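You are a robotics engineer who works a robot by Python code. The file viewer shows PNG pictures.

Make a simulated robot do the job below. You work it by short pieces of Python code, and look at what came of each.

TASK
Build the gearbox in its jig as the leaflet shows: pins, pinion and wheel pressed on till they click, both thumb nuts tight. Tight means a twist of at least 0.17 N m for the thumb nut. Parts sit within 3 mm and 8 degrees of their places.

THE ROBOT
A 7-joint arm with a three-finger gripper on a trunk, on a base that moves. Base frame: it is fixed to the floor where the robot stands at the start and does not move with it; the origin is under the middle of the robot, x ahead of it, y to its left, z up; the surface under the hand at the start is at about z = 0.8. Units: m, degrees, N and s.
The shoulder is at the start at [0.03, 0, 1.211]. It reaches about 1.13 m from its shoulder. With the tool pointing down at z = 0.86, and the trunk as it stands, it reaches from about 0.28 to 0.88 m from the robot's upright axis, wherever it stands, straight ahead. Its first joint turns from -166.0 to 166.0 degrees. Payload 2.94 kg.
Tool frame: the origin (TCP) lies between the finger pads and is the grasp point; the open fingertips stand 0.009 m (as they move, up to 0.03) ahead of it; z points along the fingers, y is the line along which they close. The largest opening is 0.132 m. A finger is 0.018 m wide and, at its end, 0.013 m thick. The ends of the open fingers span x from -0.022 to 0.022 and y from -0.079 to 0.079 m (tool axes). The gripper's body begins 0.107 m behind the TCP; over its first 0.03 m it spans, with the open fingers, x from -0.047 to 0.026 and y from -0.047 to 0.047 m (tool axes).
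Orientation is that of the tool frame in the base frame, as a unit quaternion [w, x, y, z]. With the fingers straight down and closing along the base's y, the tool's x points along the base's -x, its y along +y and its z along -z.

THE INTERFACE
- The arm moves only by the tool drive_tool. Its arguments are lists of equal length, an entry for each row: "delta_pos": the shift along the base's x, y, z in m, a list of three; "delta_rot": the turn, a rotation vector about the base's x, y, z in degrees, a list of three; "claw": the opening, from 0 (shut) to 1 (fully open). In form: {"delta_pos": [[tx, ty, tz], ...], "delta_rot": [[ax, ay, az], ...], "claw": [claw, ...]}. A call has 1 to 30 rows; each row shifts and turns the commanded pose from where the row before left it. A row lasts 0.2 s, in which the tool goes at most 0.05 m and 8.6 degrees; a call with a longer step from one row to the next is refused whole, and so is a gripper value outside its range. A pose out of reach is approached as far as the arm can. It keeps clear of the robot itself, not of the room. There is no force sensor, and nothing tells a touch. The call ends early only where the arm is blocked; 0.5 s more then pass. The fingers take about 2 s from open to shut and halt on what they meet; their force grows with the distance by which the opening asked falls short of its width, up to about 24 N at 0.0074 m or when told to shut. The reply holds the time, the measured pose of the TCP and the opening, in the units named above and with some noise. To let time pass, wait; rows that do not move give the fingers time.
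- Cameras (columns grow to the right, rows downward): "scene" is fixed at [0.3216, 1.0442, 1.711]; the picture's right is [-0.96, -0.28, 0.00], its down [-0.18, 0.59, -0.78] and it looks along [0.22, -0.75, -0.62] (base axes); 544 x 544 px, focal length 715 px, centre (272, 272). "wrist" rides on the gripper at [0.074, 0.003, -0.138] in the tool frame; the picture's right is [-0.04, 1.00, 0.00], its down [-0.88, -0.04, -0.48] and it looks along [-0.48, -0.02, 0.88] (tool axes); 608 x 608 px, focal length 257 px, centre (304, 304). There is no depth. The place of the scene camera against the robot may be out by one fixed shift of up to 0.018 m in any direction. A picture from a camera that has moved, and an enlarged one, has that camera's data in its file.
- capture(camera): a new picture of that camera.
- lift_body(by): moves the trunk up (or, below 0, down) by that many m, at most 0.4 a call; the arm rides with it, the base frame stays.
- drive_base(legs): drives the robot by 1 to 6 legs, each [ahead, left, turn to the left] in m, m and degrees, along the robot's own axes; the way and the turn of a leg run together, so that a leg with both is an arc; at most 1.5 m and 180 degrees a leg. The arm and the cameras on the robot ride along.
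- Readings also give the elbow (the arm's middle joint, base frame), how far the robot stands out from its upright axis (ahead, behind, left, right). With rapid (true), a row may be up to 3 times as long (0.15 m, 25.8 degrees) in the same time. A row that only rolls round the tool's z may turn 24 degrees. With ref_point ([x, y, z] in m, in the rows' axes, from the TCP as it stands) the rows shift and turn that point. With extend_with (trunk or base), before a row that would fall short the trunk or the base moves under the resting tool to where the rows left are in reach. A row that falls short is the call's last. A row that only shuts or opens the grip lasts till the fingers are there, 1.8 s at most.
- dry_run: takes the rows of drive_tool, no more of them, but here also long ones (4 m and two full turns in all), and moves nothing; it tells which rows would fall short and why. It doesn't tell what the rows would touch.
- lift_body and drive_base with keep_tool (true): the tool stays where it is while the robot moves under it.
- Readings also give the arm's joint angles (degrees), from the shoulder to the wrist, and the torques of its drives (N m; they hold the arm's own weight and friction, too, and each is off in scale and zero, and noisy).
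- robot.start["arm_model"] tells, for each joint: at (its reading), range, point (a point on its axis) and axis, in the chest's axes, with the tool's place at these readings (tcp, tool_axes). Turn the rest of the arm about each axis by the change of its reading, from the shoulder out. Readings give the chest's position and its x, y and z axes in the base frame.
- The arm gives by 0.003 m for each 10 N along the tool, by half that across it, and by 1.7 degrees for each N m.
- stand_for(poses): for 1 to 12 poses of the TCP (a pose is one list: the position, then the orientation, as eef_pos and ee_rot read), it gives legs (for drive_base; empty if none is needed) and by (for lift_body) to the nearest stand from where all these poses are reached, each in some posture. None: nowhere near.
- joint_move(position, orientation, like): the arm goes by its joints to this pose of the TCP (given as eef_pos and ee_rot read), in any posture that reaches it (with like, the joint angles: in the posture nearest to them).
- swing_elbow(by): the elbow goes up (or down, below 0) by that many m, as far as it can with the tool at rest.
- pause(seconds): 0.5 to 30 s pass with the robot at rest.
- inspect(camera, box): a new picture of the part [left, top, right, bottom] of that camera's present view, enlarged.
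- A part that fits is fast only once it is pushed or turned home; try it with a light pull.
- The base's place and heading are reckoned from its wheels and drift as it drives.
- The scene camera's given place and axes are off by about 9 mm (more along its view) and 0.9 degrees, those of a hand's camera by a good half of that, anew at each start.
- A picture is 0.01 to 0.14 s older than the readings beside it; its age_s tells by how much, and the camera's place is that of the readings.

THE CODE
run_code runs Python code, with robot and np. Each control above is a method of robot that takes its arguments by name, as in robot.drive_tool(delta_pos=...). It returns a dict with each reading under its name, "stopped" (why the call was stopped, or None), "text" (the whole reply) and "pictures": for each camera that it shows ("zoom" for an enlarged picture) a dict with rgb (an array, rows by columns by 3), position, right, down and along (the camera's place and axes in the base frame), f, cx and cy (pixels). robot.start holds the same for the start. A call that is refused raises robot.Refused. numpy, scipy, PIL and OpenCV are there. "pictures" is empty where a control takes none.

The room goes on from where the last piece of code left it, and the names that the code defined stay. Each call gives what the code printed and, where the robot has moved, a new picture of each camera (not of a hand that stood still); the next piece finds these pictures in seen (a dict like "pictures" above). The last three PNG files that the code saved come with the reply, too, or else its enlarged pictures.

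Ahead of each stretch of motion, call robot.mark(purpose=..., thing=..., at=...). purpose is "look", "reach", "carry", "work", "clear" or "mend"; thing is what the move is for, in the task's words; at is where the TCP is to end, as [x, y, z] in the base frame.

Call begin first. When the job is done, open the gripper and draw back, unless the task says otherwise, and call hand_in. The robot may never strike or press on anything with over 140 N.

Request:
begin()

```text
The code runs in /workdir/runs/start0.
time_s: 0.0
eef_pos: [0.4981, -0.0128, 1.1311]
ee_rot: [0.0, 0.0, 1.0, -0.001]
gripper_width: 0.1317
joint angles: [1.7, -0.2, 20.9, 108.4, 0.0, 50.8, -1.7]
joint torques: [-1.4, -17.93, -19.83, -10.37, 0.06, -0.23, -0.12]
elbow: [0.1463, -0.0034, 1.6301]
trunk travel left (down, up): [-0.275, 0.265]
robot x, y, heading: [-0.0034, 0.0002, 0.0]
stands out: [0.55, 0.27, 0.276, 0.27]
chest position: [0.0037, 0.0003, 1.2112]
chest axes: [[1.0, 0.0, -0.0035], [0.0, 1.0, -0.0009], [0.0035, 0.0009, 1.0]]
at 0 s; pictures: scene, wrist
```

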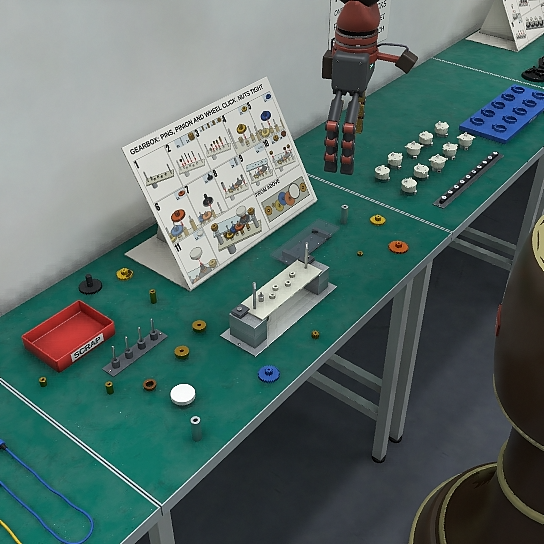

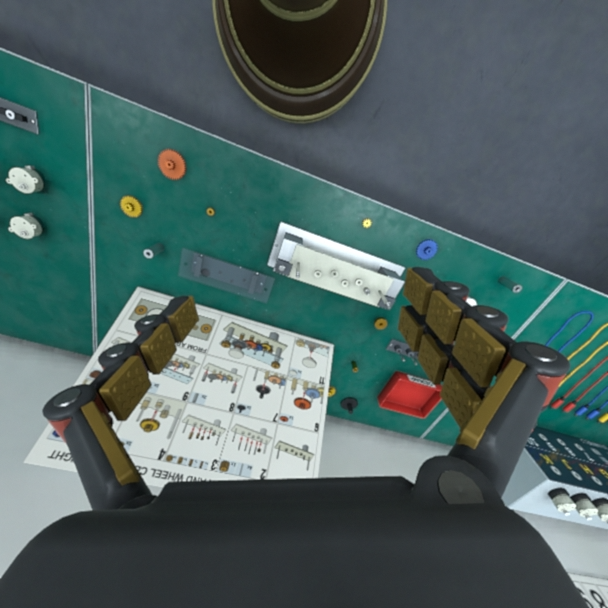

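```python
from PIL import Image
import cv2, json
print({k:v for k,v in robot.start.items() if k not in('pictures','text')})
for c,p in robot.start['pictures'].items(): print(c,{k:v for k,v in p.items() if k!='rgb'})
def save(p,name,s=1):
    im=Image.fromarray(p['rgb'] if isinstance(p,dict) else p)
    if s!=1: im=im.resize((int(im.width*s),int(im.height*s)),Image.LANCZOS)
    im.save(name)
r=robot.inspect(camera='scene',box=[115,70,325,295])
z=r['pictures']['zoom'];print({k:v for k,v in z.items() if k!='rgb'},z['rgb'].shape)
save(z,'a.png',2)
```

```text
{'stopped': None, 'time_s': 0.0, 'eef_pos': [0.4981, -0.0128, 1.1311], 'ee_rot': [0.0, 0.0, 1.0, -0.001], 'gripper_width': 0.1317, 'joint angles': [1.7, -0.2, 20.9, 108.4, 0.0, 50.8, -1.7], 'joint torques': [-1.4, -17.93, -19.83, -10.37, 0.06, -0.23, -0.12], 'elbow': [0.1463, -0.0034, 1.6301], 'trunk travel left (down, up)': [-0.275, 0.265], 'robot x, y, heading': [-0.0034, 0.0002, 0.0], 'stands out': [0.55, 0.27, 0.276, 0.27], 'chest position': [0.0037, 0.0003, 1.2112], 'chest axes': [[1.0, 0.0, -0.0035], [0.0, 1.0, -0.0009], [0.0035, 0.0009, 1.0]], 'arm_model': {'at': [1.69, -0.22, 20.87, 108.38, 0.0, 50.83, -1.69], 'range': [[-164.0, 164.0], [-84.0, 118.0], [-26.0, 95.0], [2.0, 147.0], [-164.0, 164.0], [-115.0, 115.0], [-172.0, 172.0]], 'point': [[0.0264, -0.0009, -0.1768], [0.0257, -0.001, 0.0012], [0.0241, -0.0012, 0.2248], [0.1411, -0.0048, 0.4197], [0.27, -0.0086, 0.3693], [0.4886, -0.0149, 0.1933], [0.489, -0.0148, 0.1233]], 'axis': [[0.0035, 0.0009, -1.0], [0.0295, 0.9996, 0.001], [0.0295, 0.9996, 0.001], [0.0295, 0.9996, 0.001], [0.7786, -0.0224, -0.6271], [0.0295, 0.9996, 0.001], [0.0059, 0.0008, -1.0]], 'slides': [False, False, False, False, False, False, False], 'tcp': [0.4902, -0.0147, -0.0747], 'tool_axes':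 [[-1.0, 0.0, -0.0059], [0.0, 1.0, 0.0008], [0.0059, 0.0008, -1.0]]}}
scene {'position': array([0.3216, 1.0442, 1.711 ]), 'right': array([-0.9585, -0.285 ,  0.    ]), 'down': array([-0.1769,  0.5949, -0.7841]), 'along': array([ 0.2235, -0.7516, -0.6206]), 'f': 715.0, 'cx': 272.0, 'cy': 272.0, 'age_s': 0.058}
wrist {'position': array([ 0.4252, -0.0094,  1.2694]), 'right': array([ 0.0439,  0.9991, -0.0016]), 'down': array([ 0.8789, -0.0378,  0.4756]), 'along': array([ 0.4751, -0.0223, -0.8797]), 'f': 257.0, 'cx': 304.0, 'cy': 304.0, 'age_s': 0.037}
{'position': array([0.3216, 1.0442, 1.711 ]), 'right': array([-0.9585, -0.285 ,  0.    ]), 'down': array([-0.1769,  0.5949, -0.7841]), 'along': array([ 0.2235, -0.7516, -0.6206]), 'f': 1728.7, 'cx': 397.7, 'cy': 488.4, 'age_s': 0.058} (544, 544, 3)
at 0 s; pictures: a.png
```

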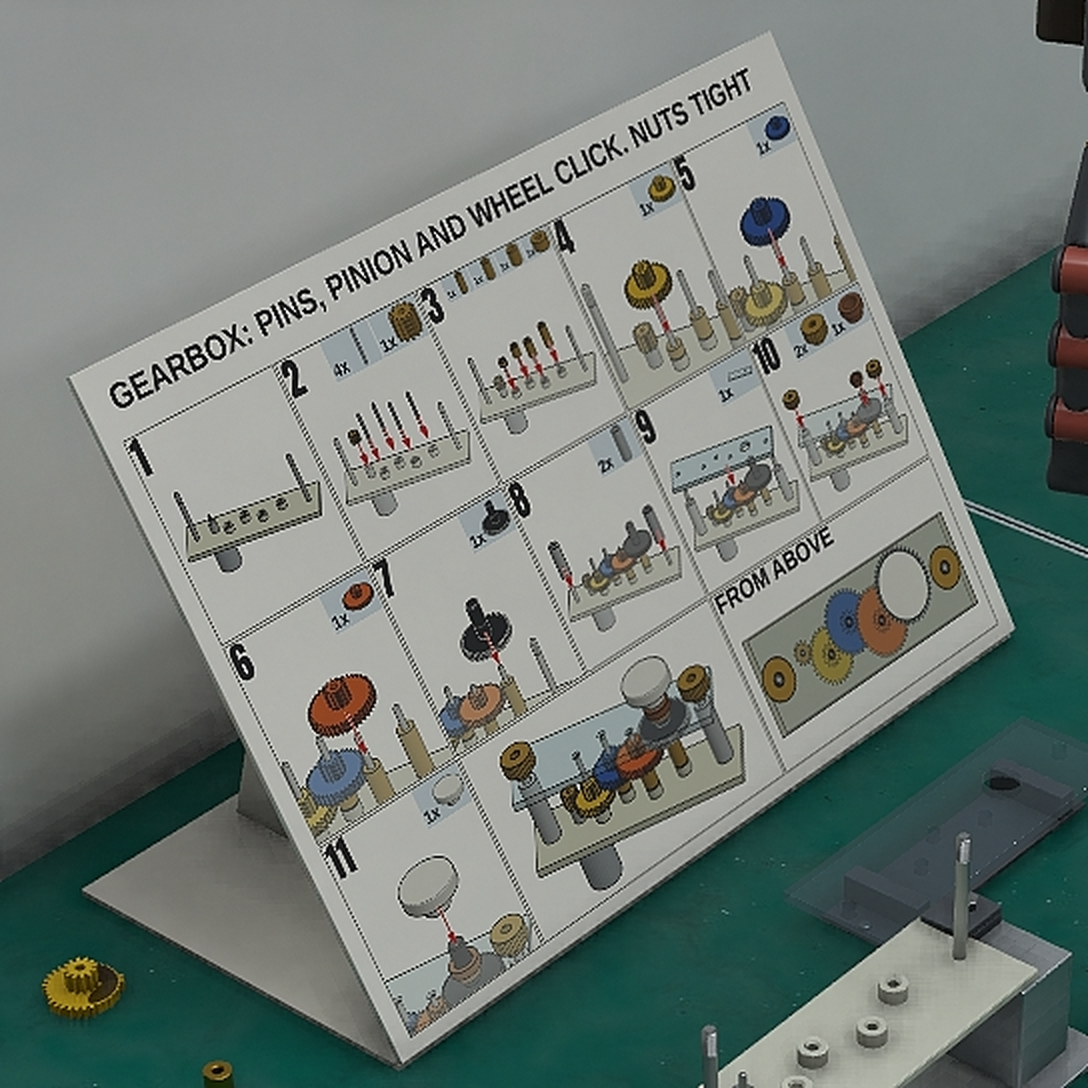

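```python
def zoom(cam,box):
    return robot.inspect(camera=cam,box=[int(b) for b in box])['pictures']['zoom']
for n,b in zip('abc',[[130,115,220,205],[195,85,285,175],[150,170,240,260]]):
    save(zoom('scene',b),n+'.png',2)
```

```text
at 0 s; pictures: a.png, b.png, c.png
```

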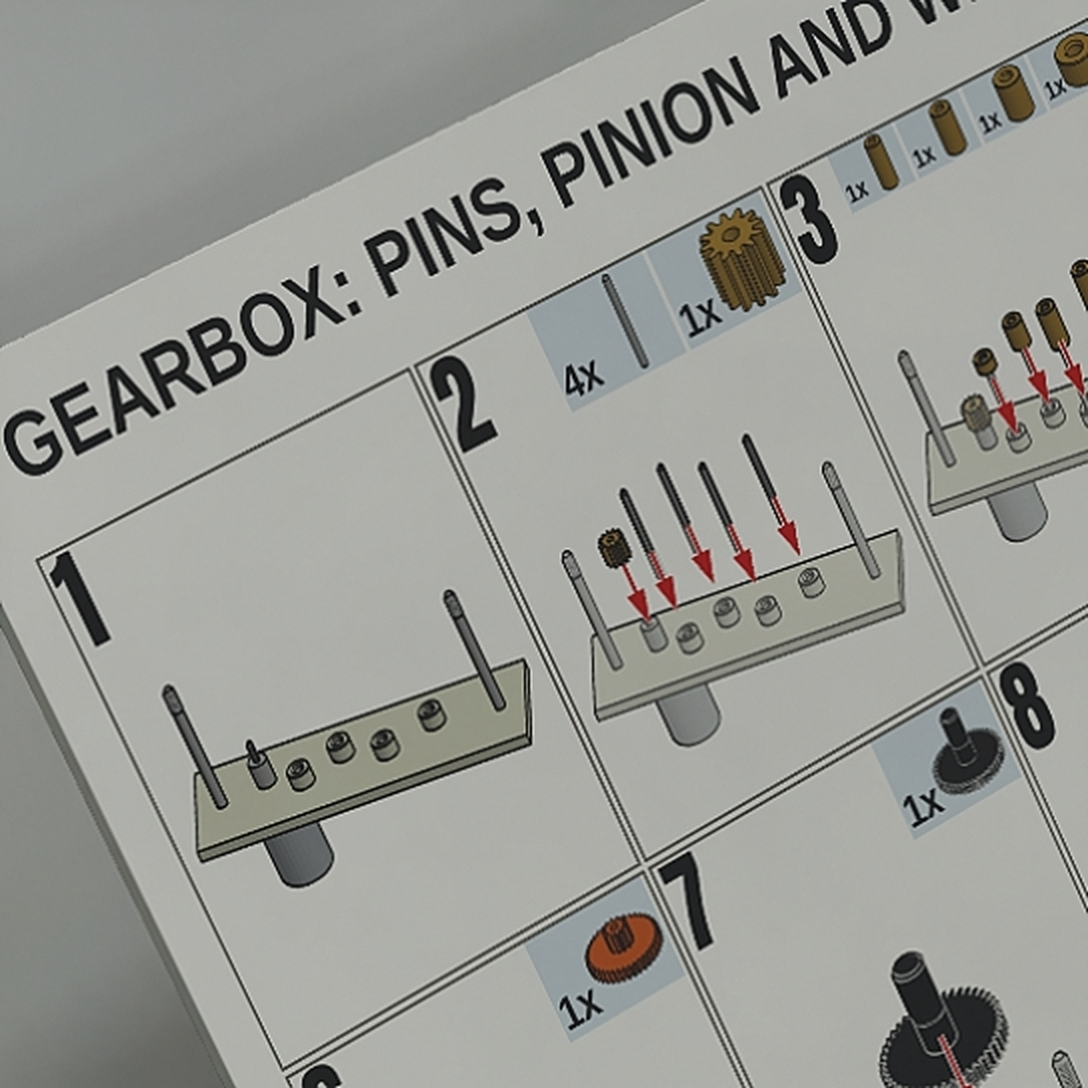

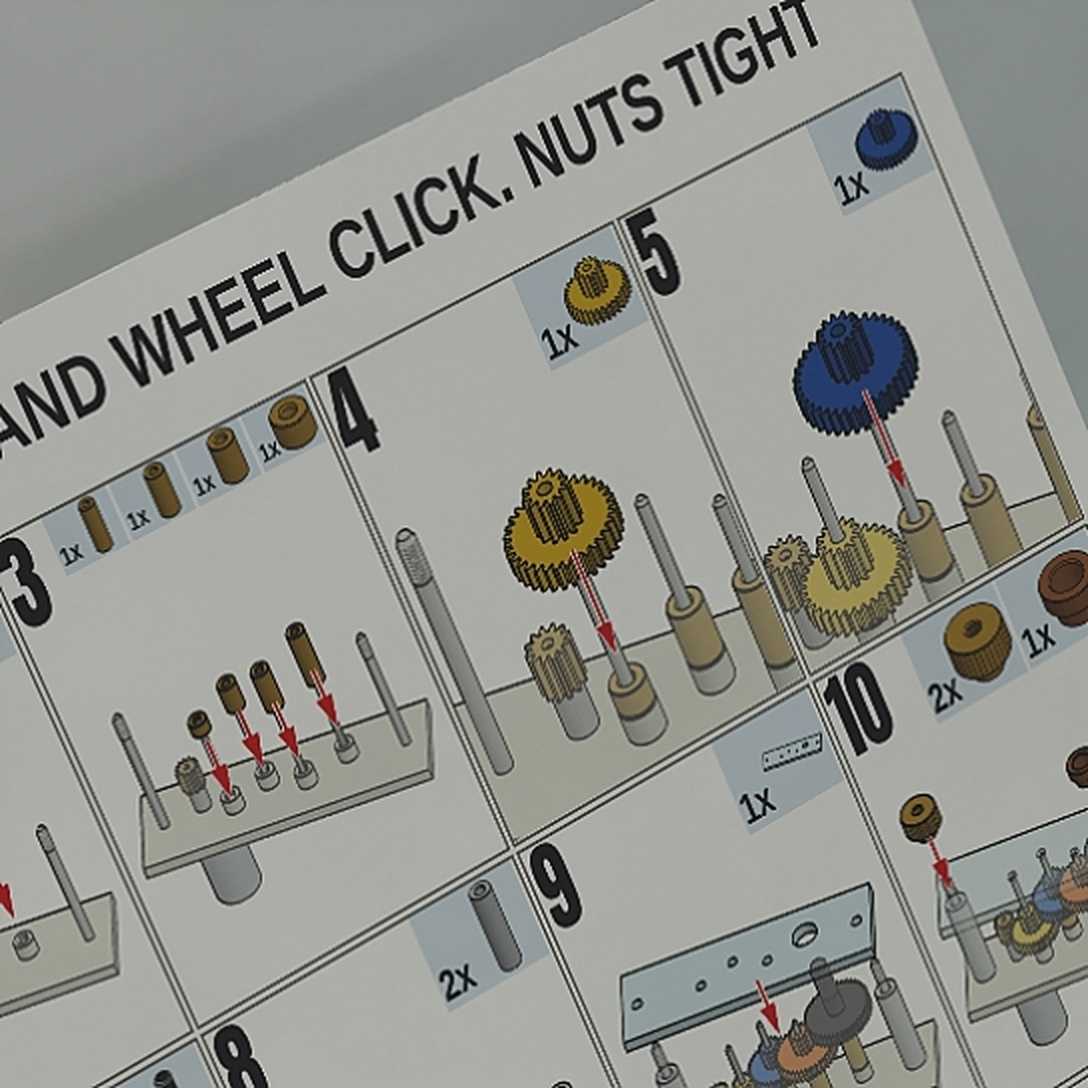

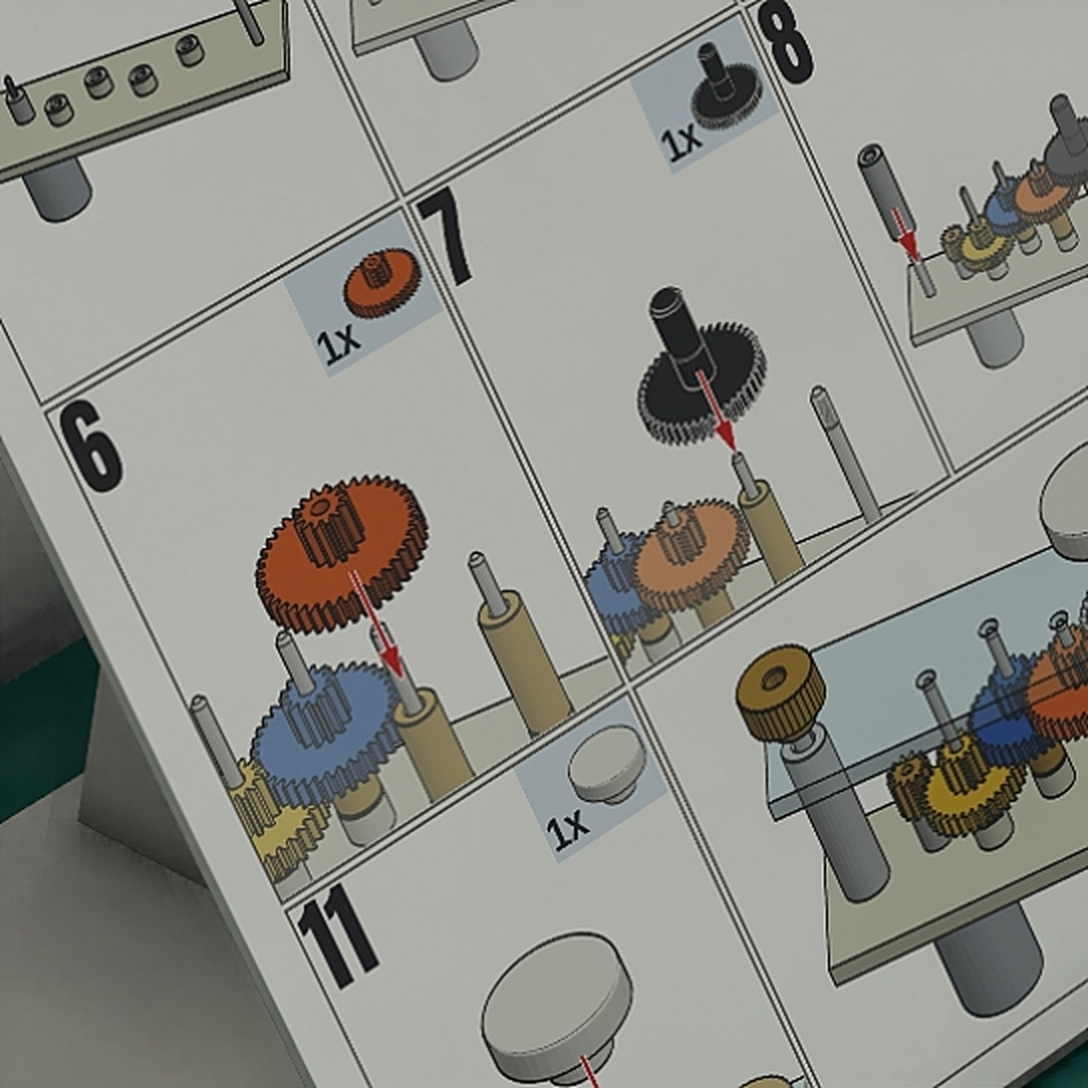

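```python
for n,b in zip('abc',[[215,130,305,220],[200,185,290,275]]):
    save(zoom('scene',b),n+'.png',2)
z=zoom('wrist',[100,280,350,530]); save(np.ascontiguousarray(z['rgb'][::-1,::-1]),'c.png',2)
```

```text
at 0 s; pictures: a.png, b.png, c.png
```

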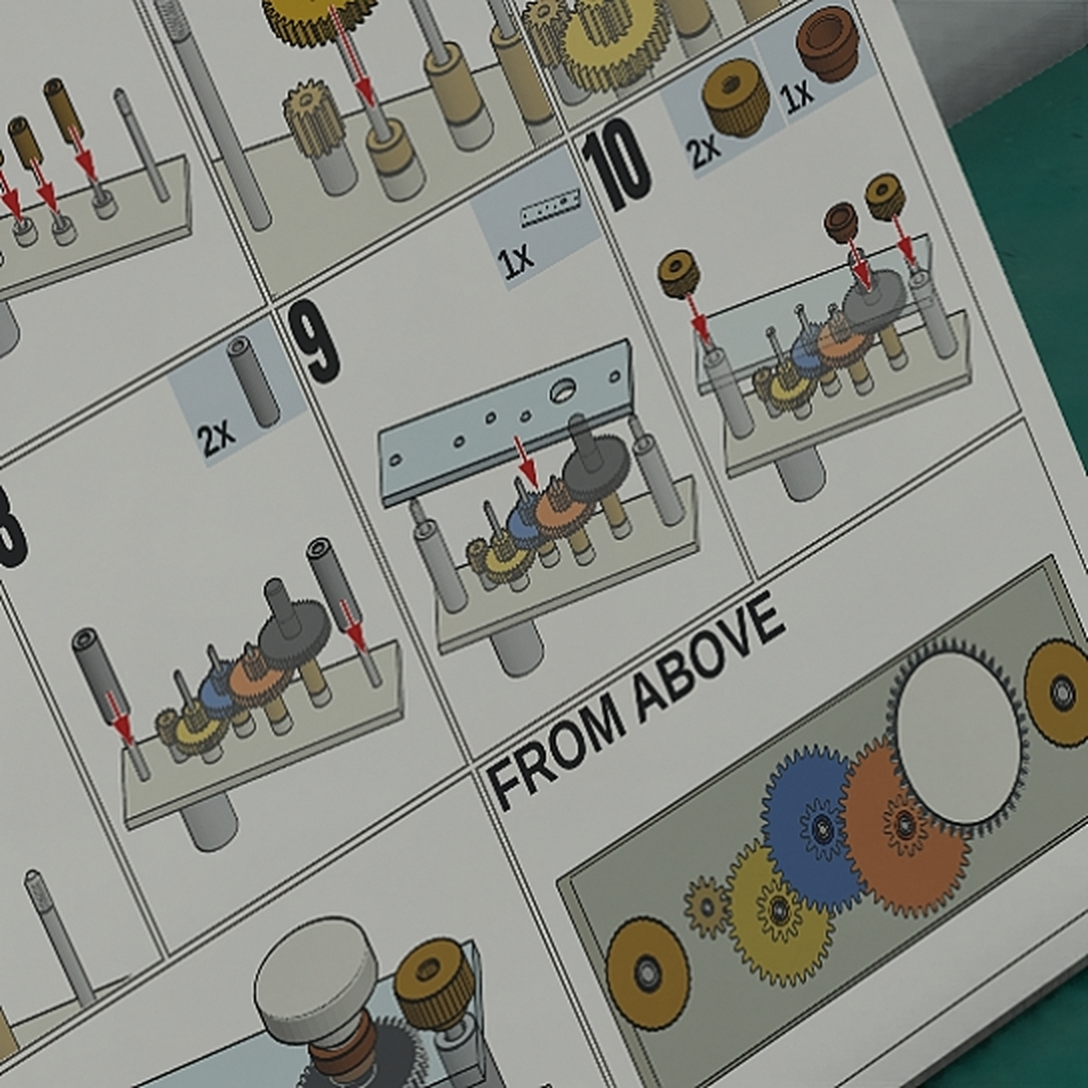

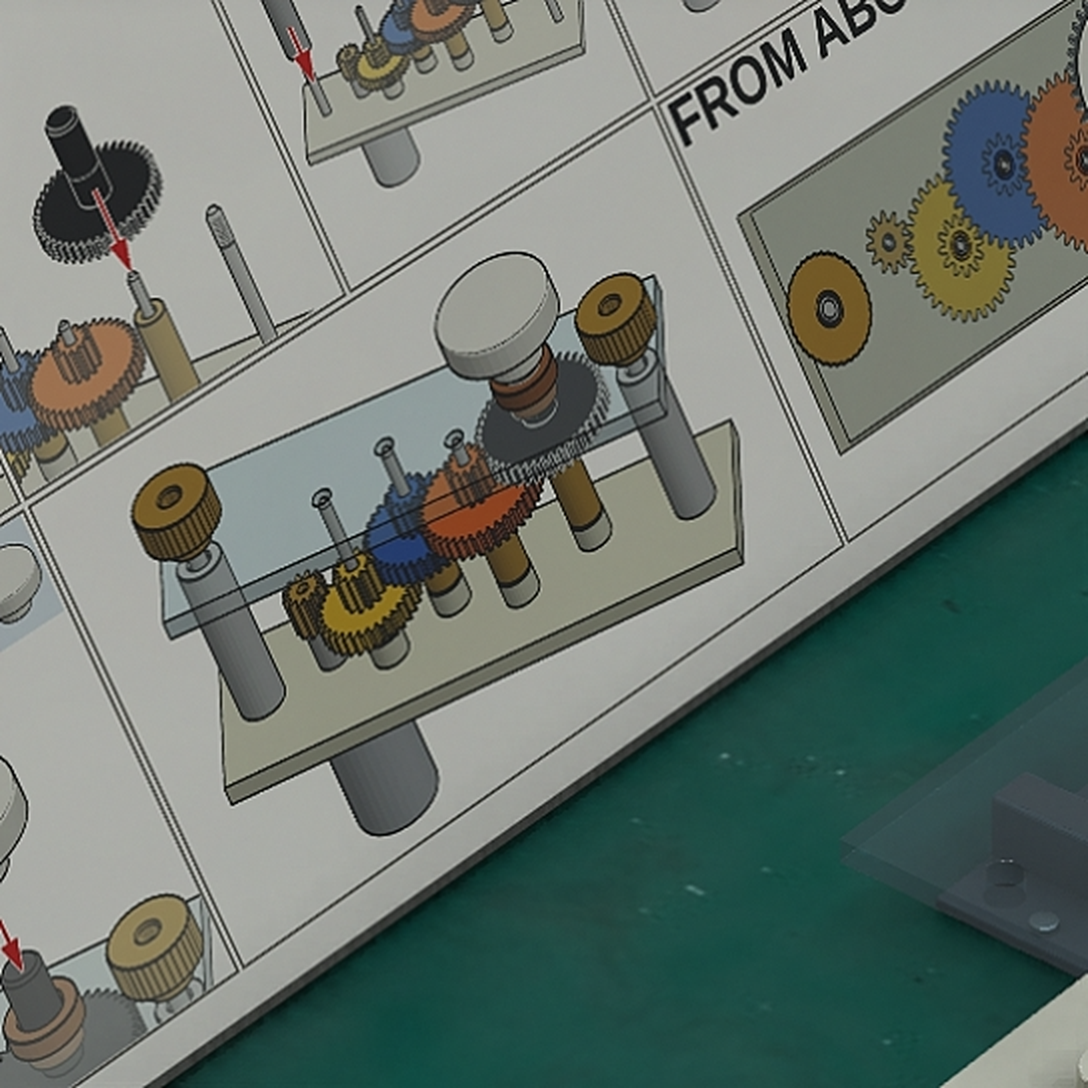

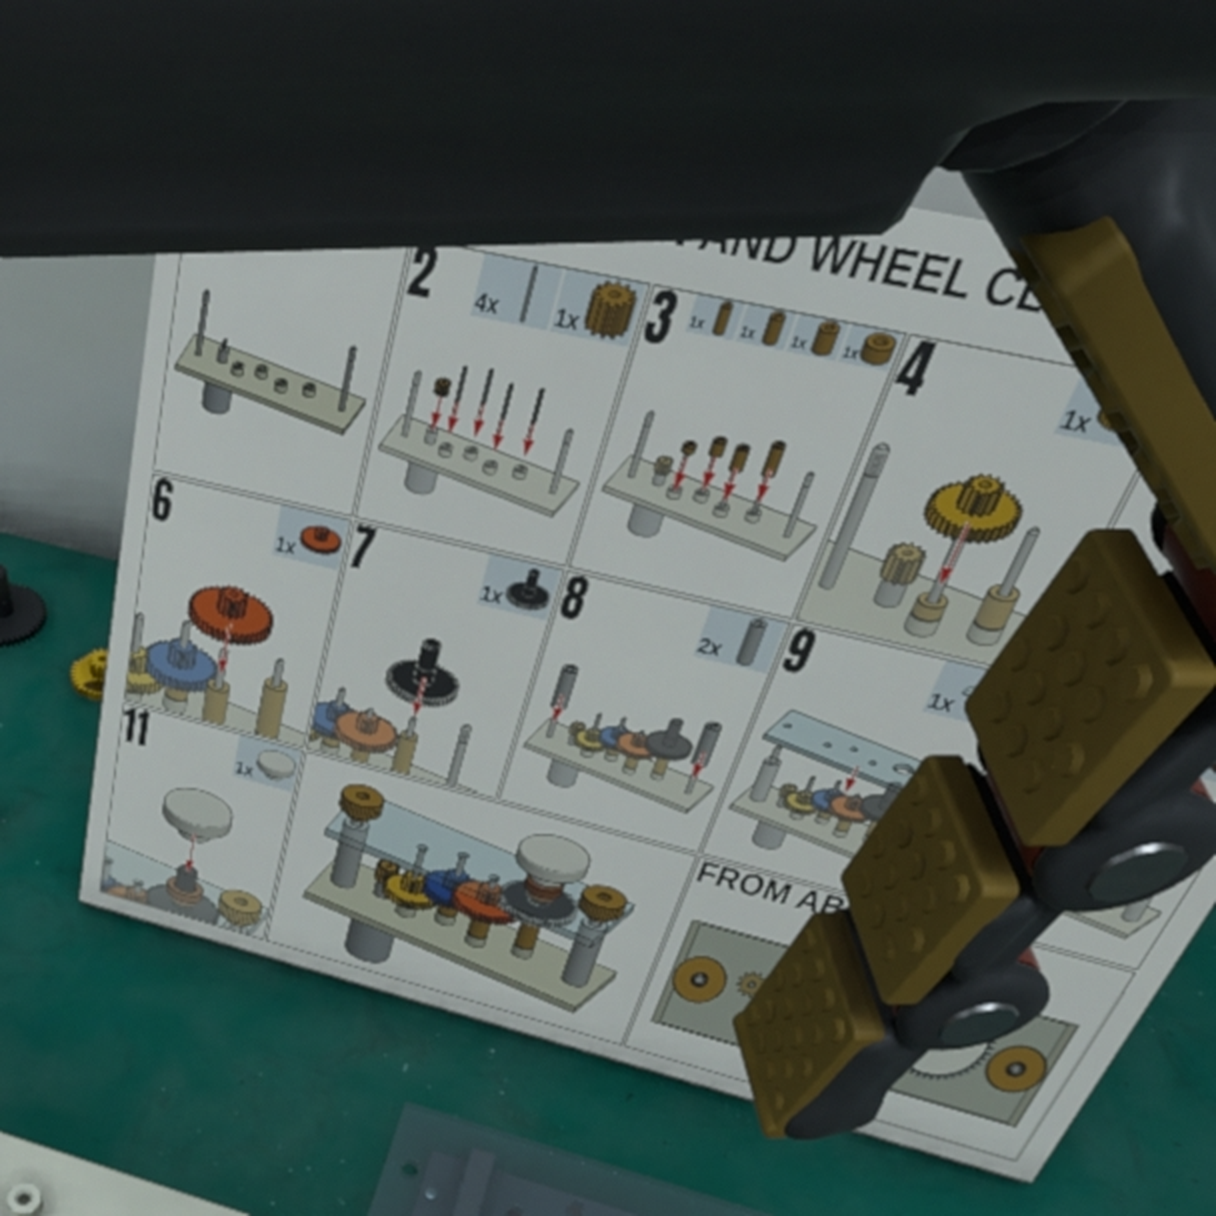

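```python
for n,b in zip('abc',[[215,225,345,355],[80,300,210,430],[65,245,175,355]]):
    save(zoom('scene',b),n+'.png',2)
```

```text
at 0 s; pictures: a.png, b.png, c.png
```

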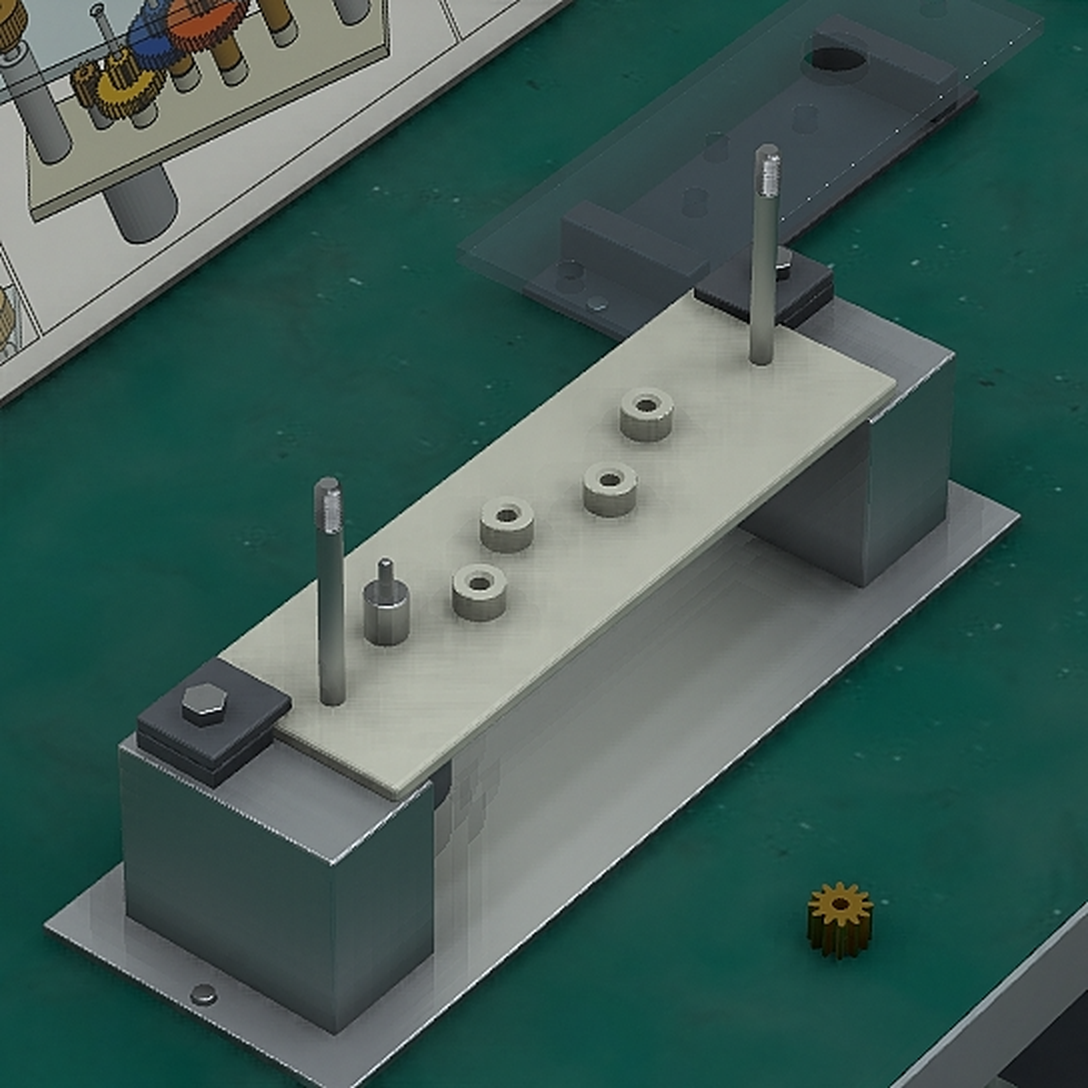

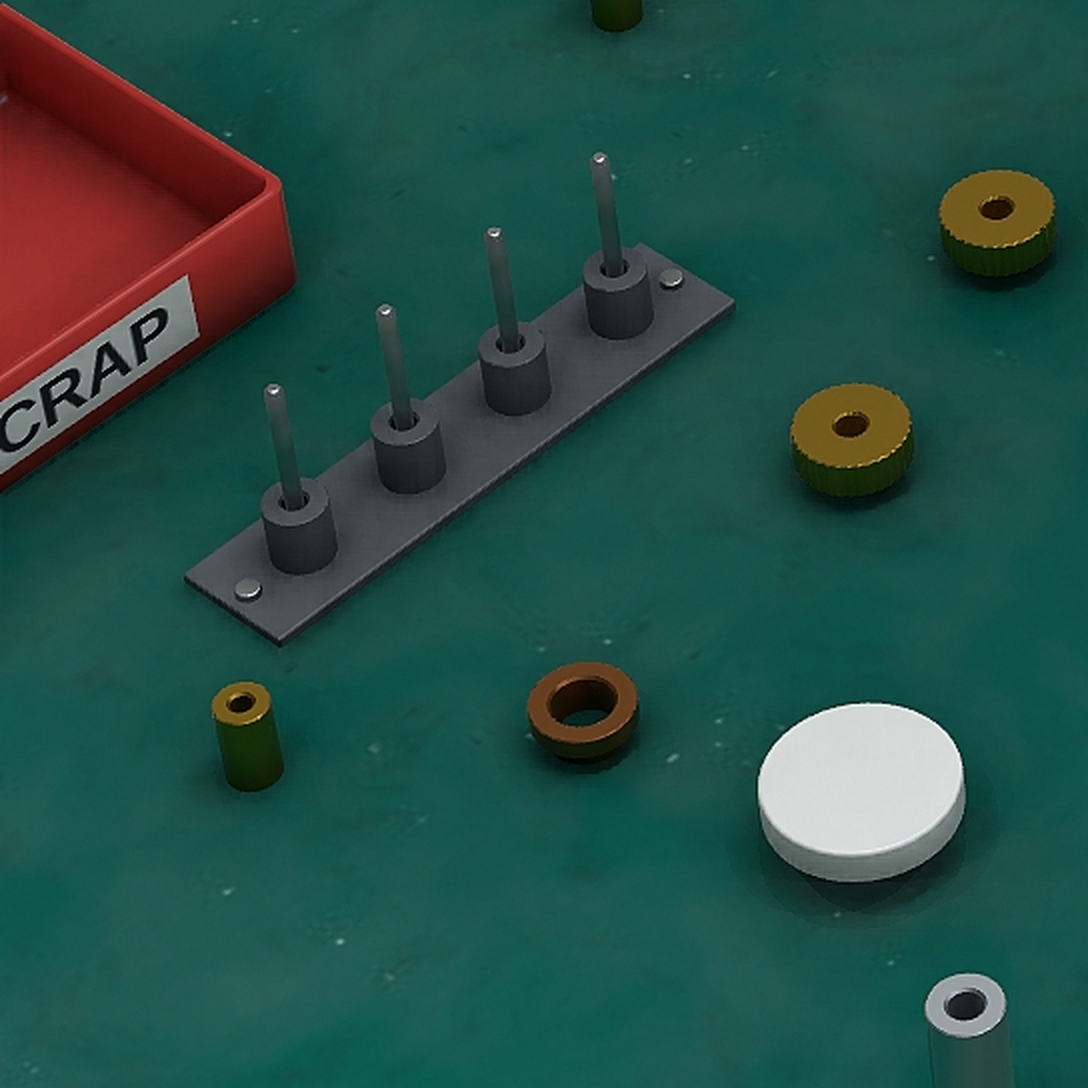

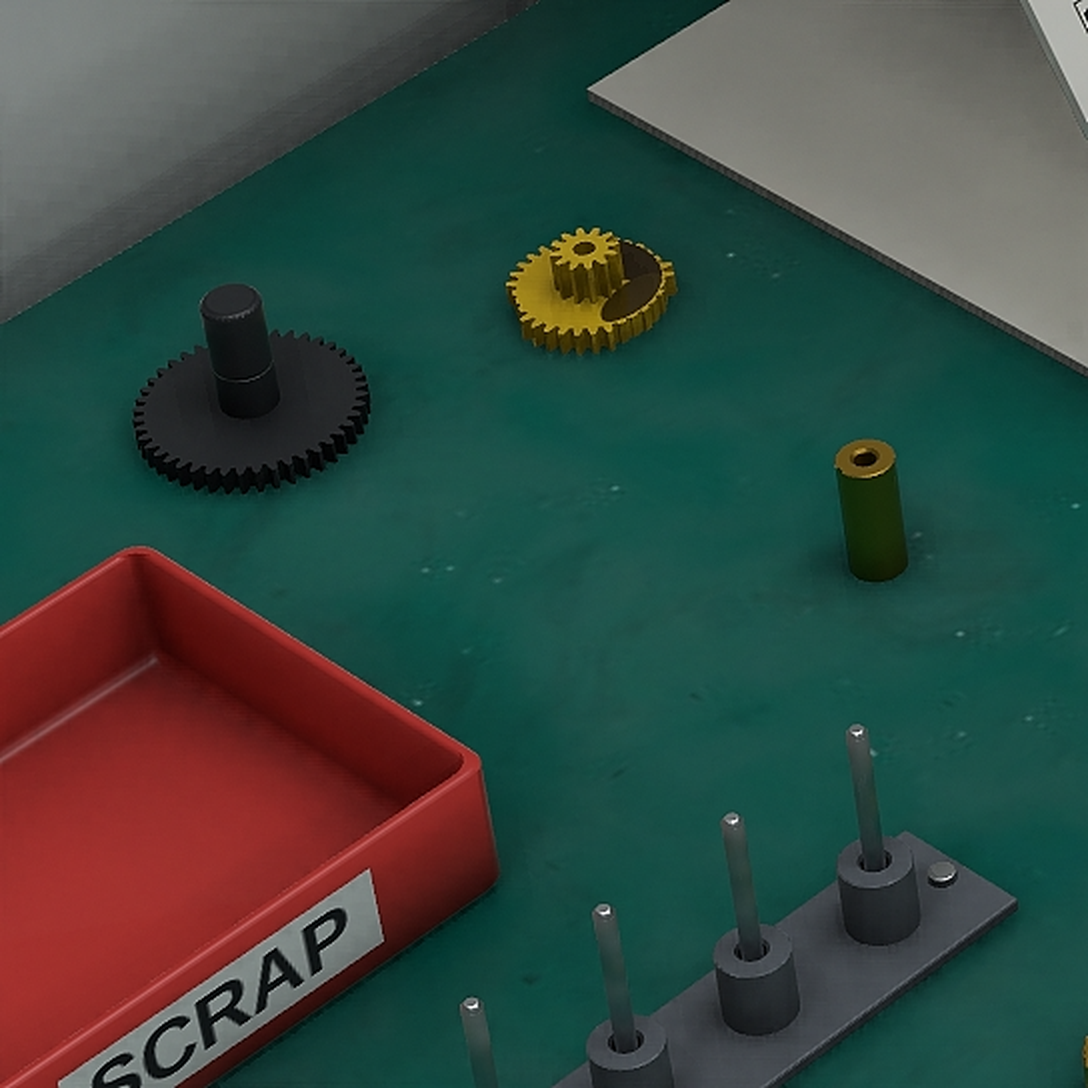

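```python
for n,b in zip('abc',[[325,185,415,275],[245,305,335,395],[25,340,125,440]]):
    save(zoom('scene',b),n+'.png',2)
```

```text
at 0 s; pictures: a.png, b.png, c.png
```

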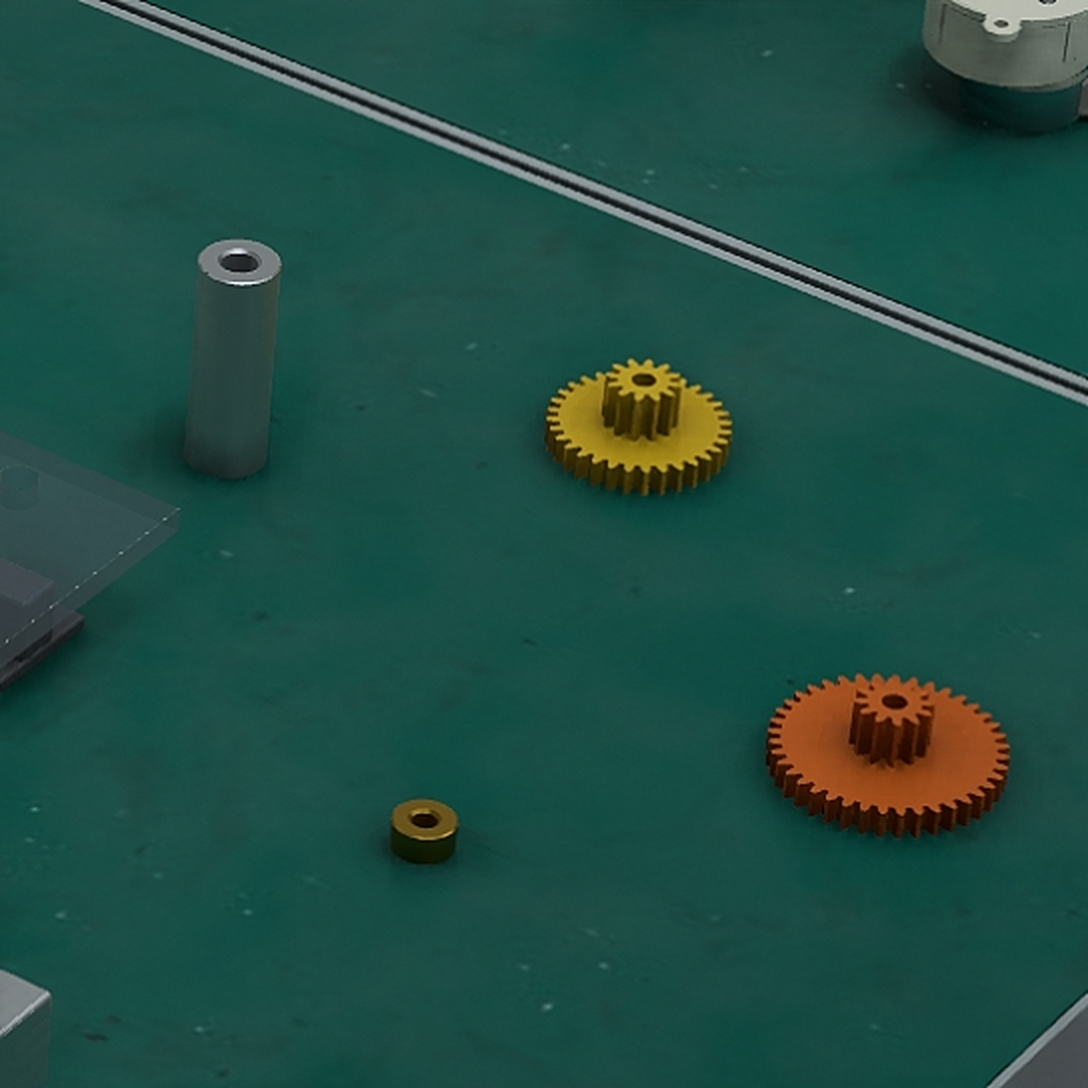

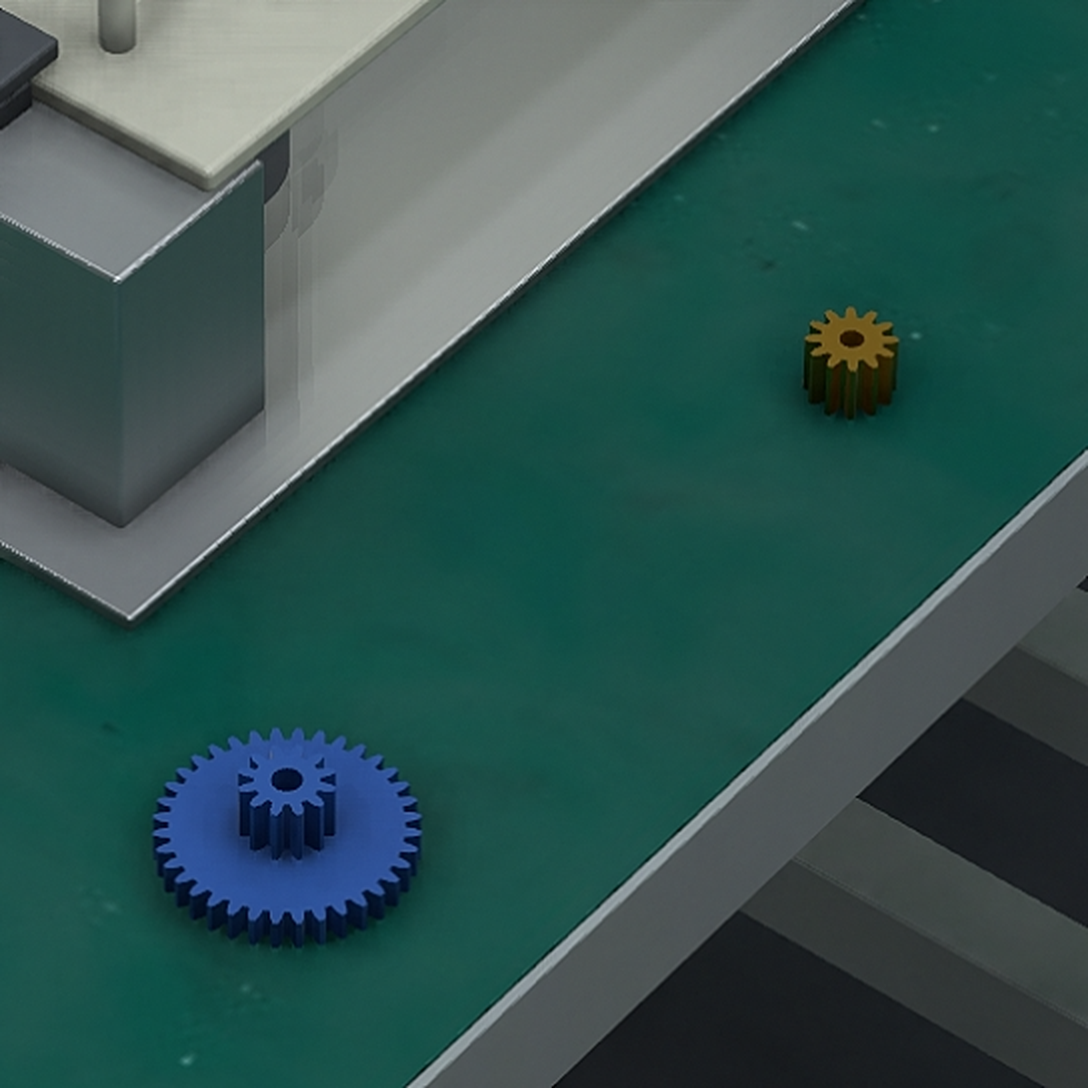

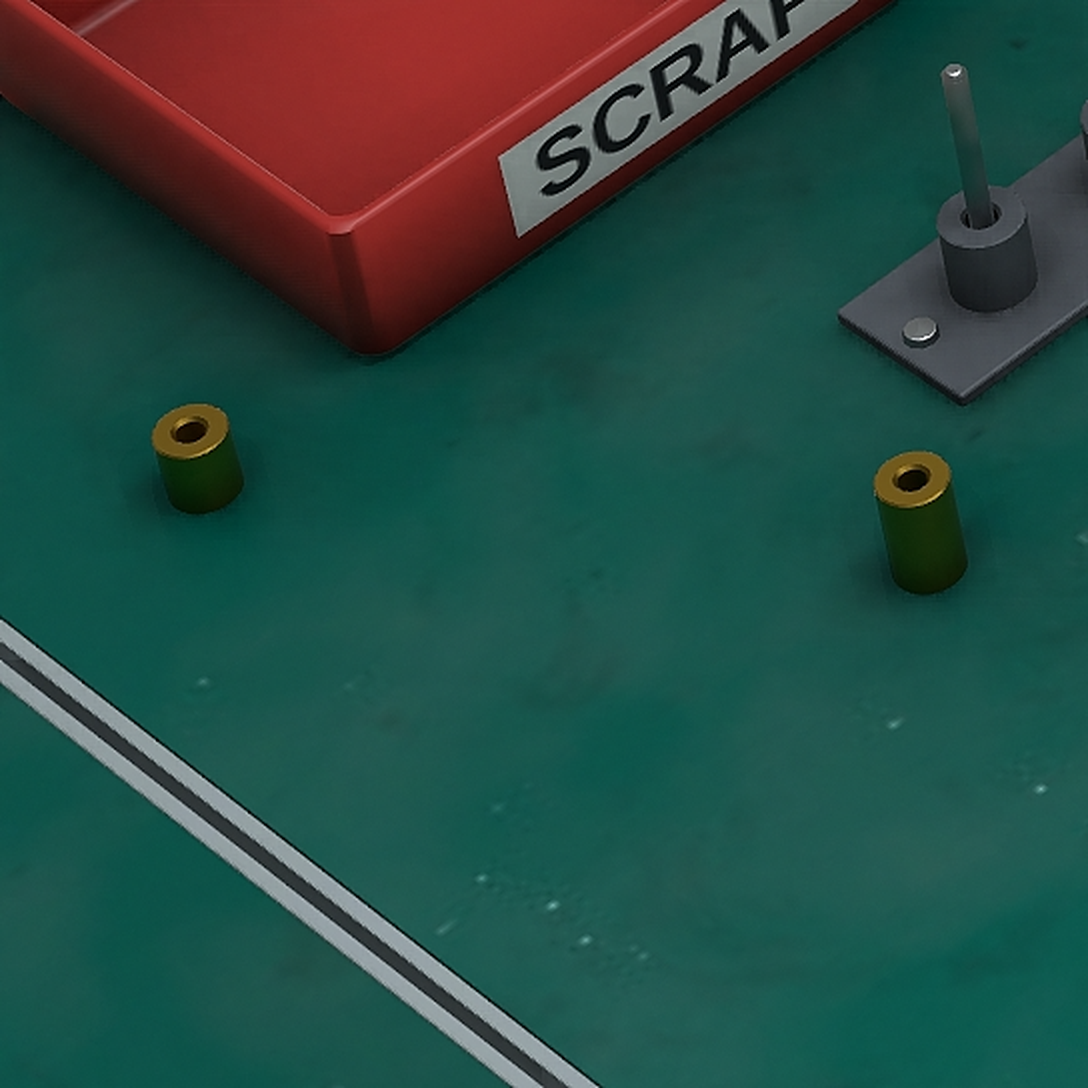

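```python
for n,b in zip('abc',[[265,190,415,340],[110,140,280,310],[320,290,450,420]]):
    save(zoom('wrist',b),n+'.png',2)
```

```text
at 0 s; pictures: a.png, b.png, c.png
```

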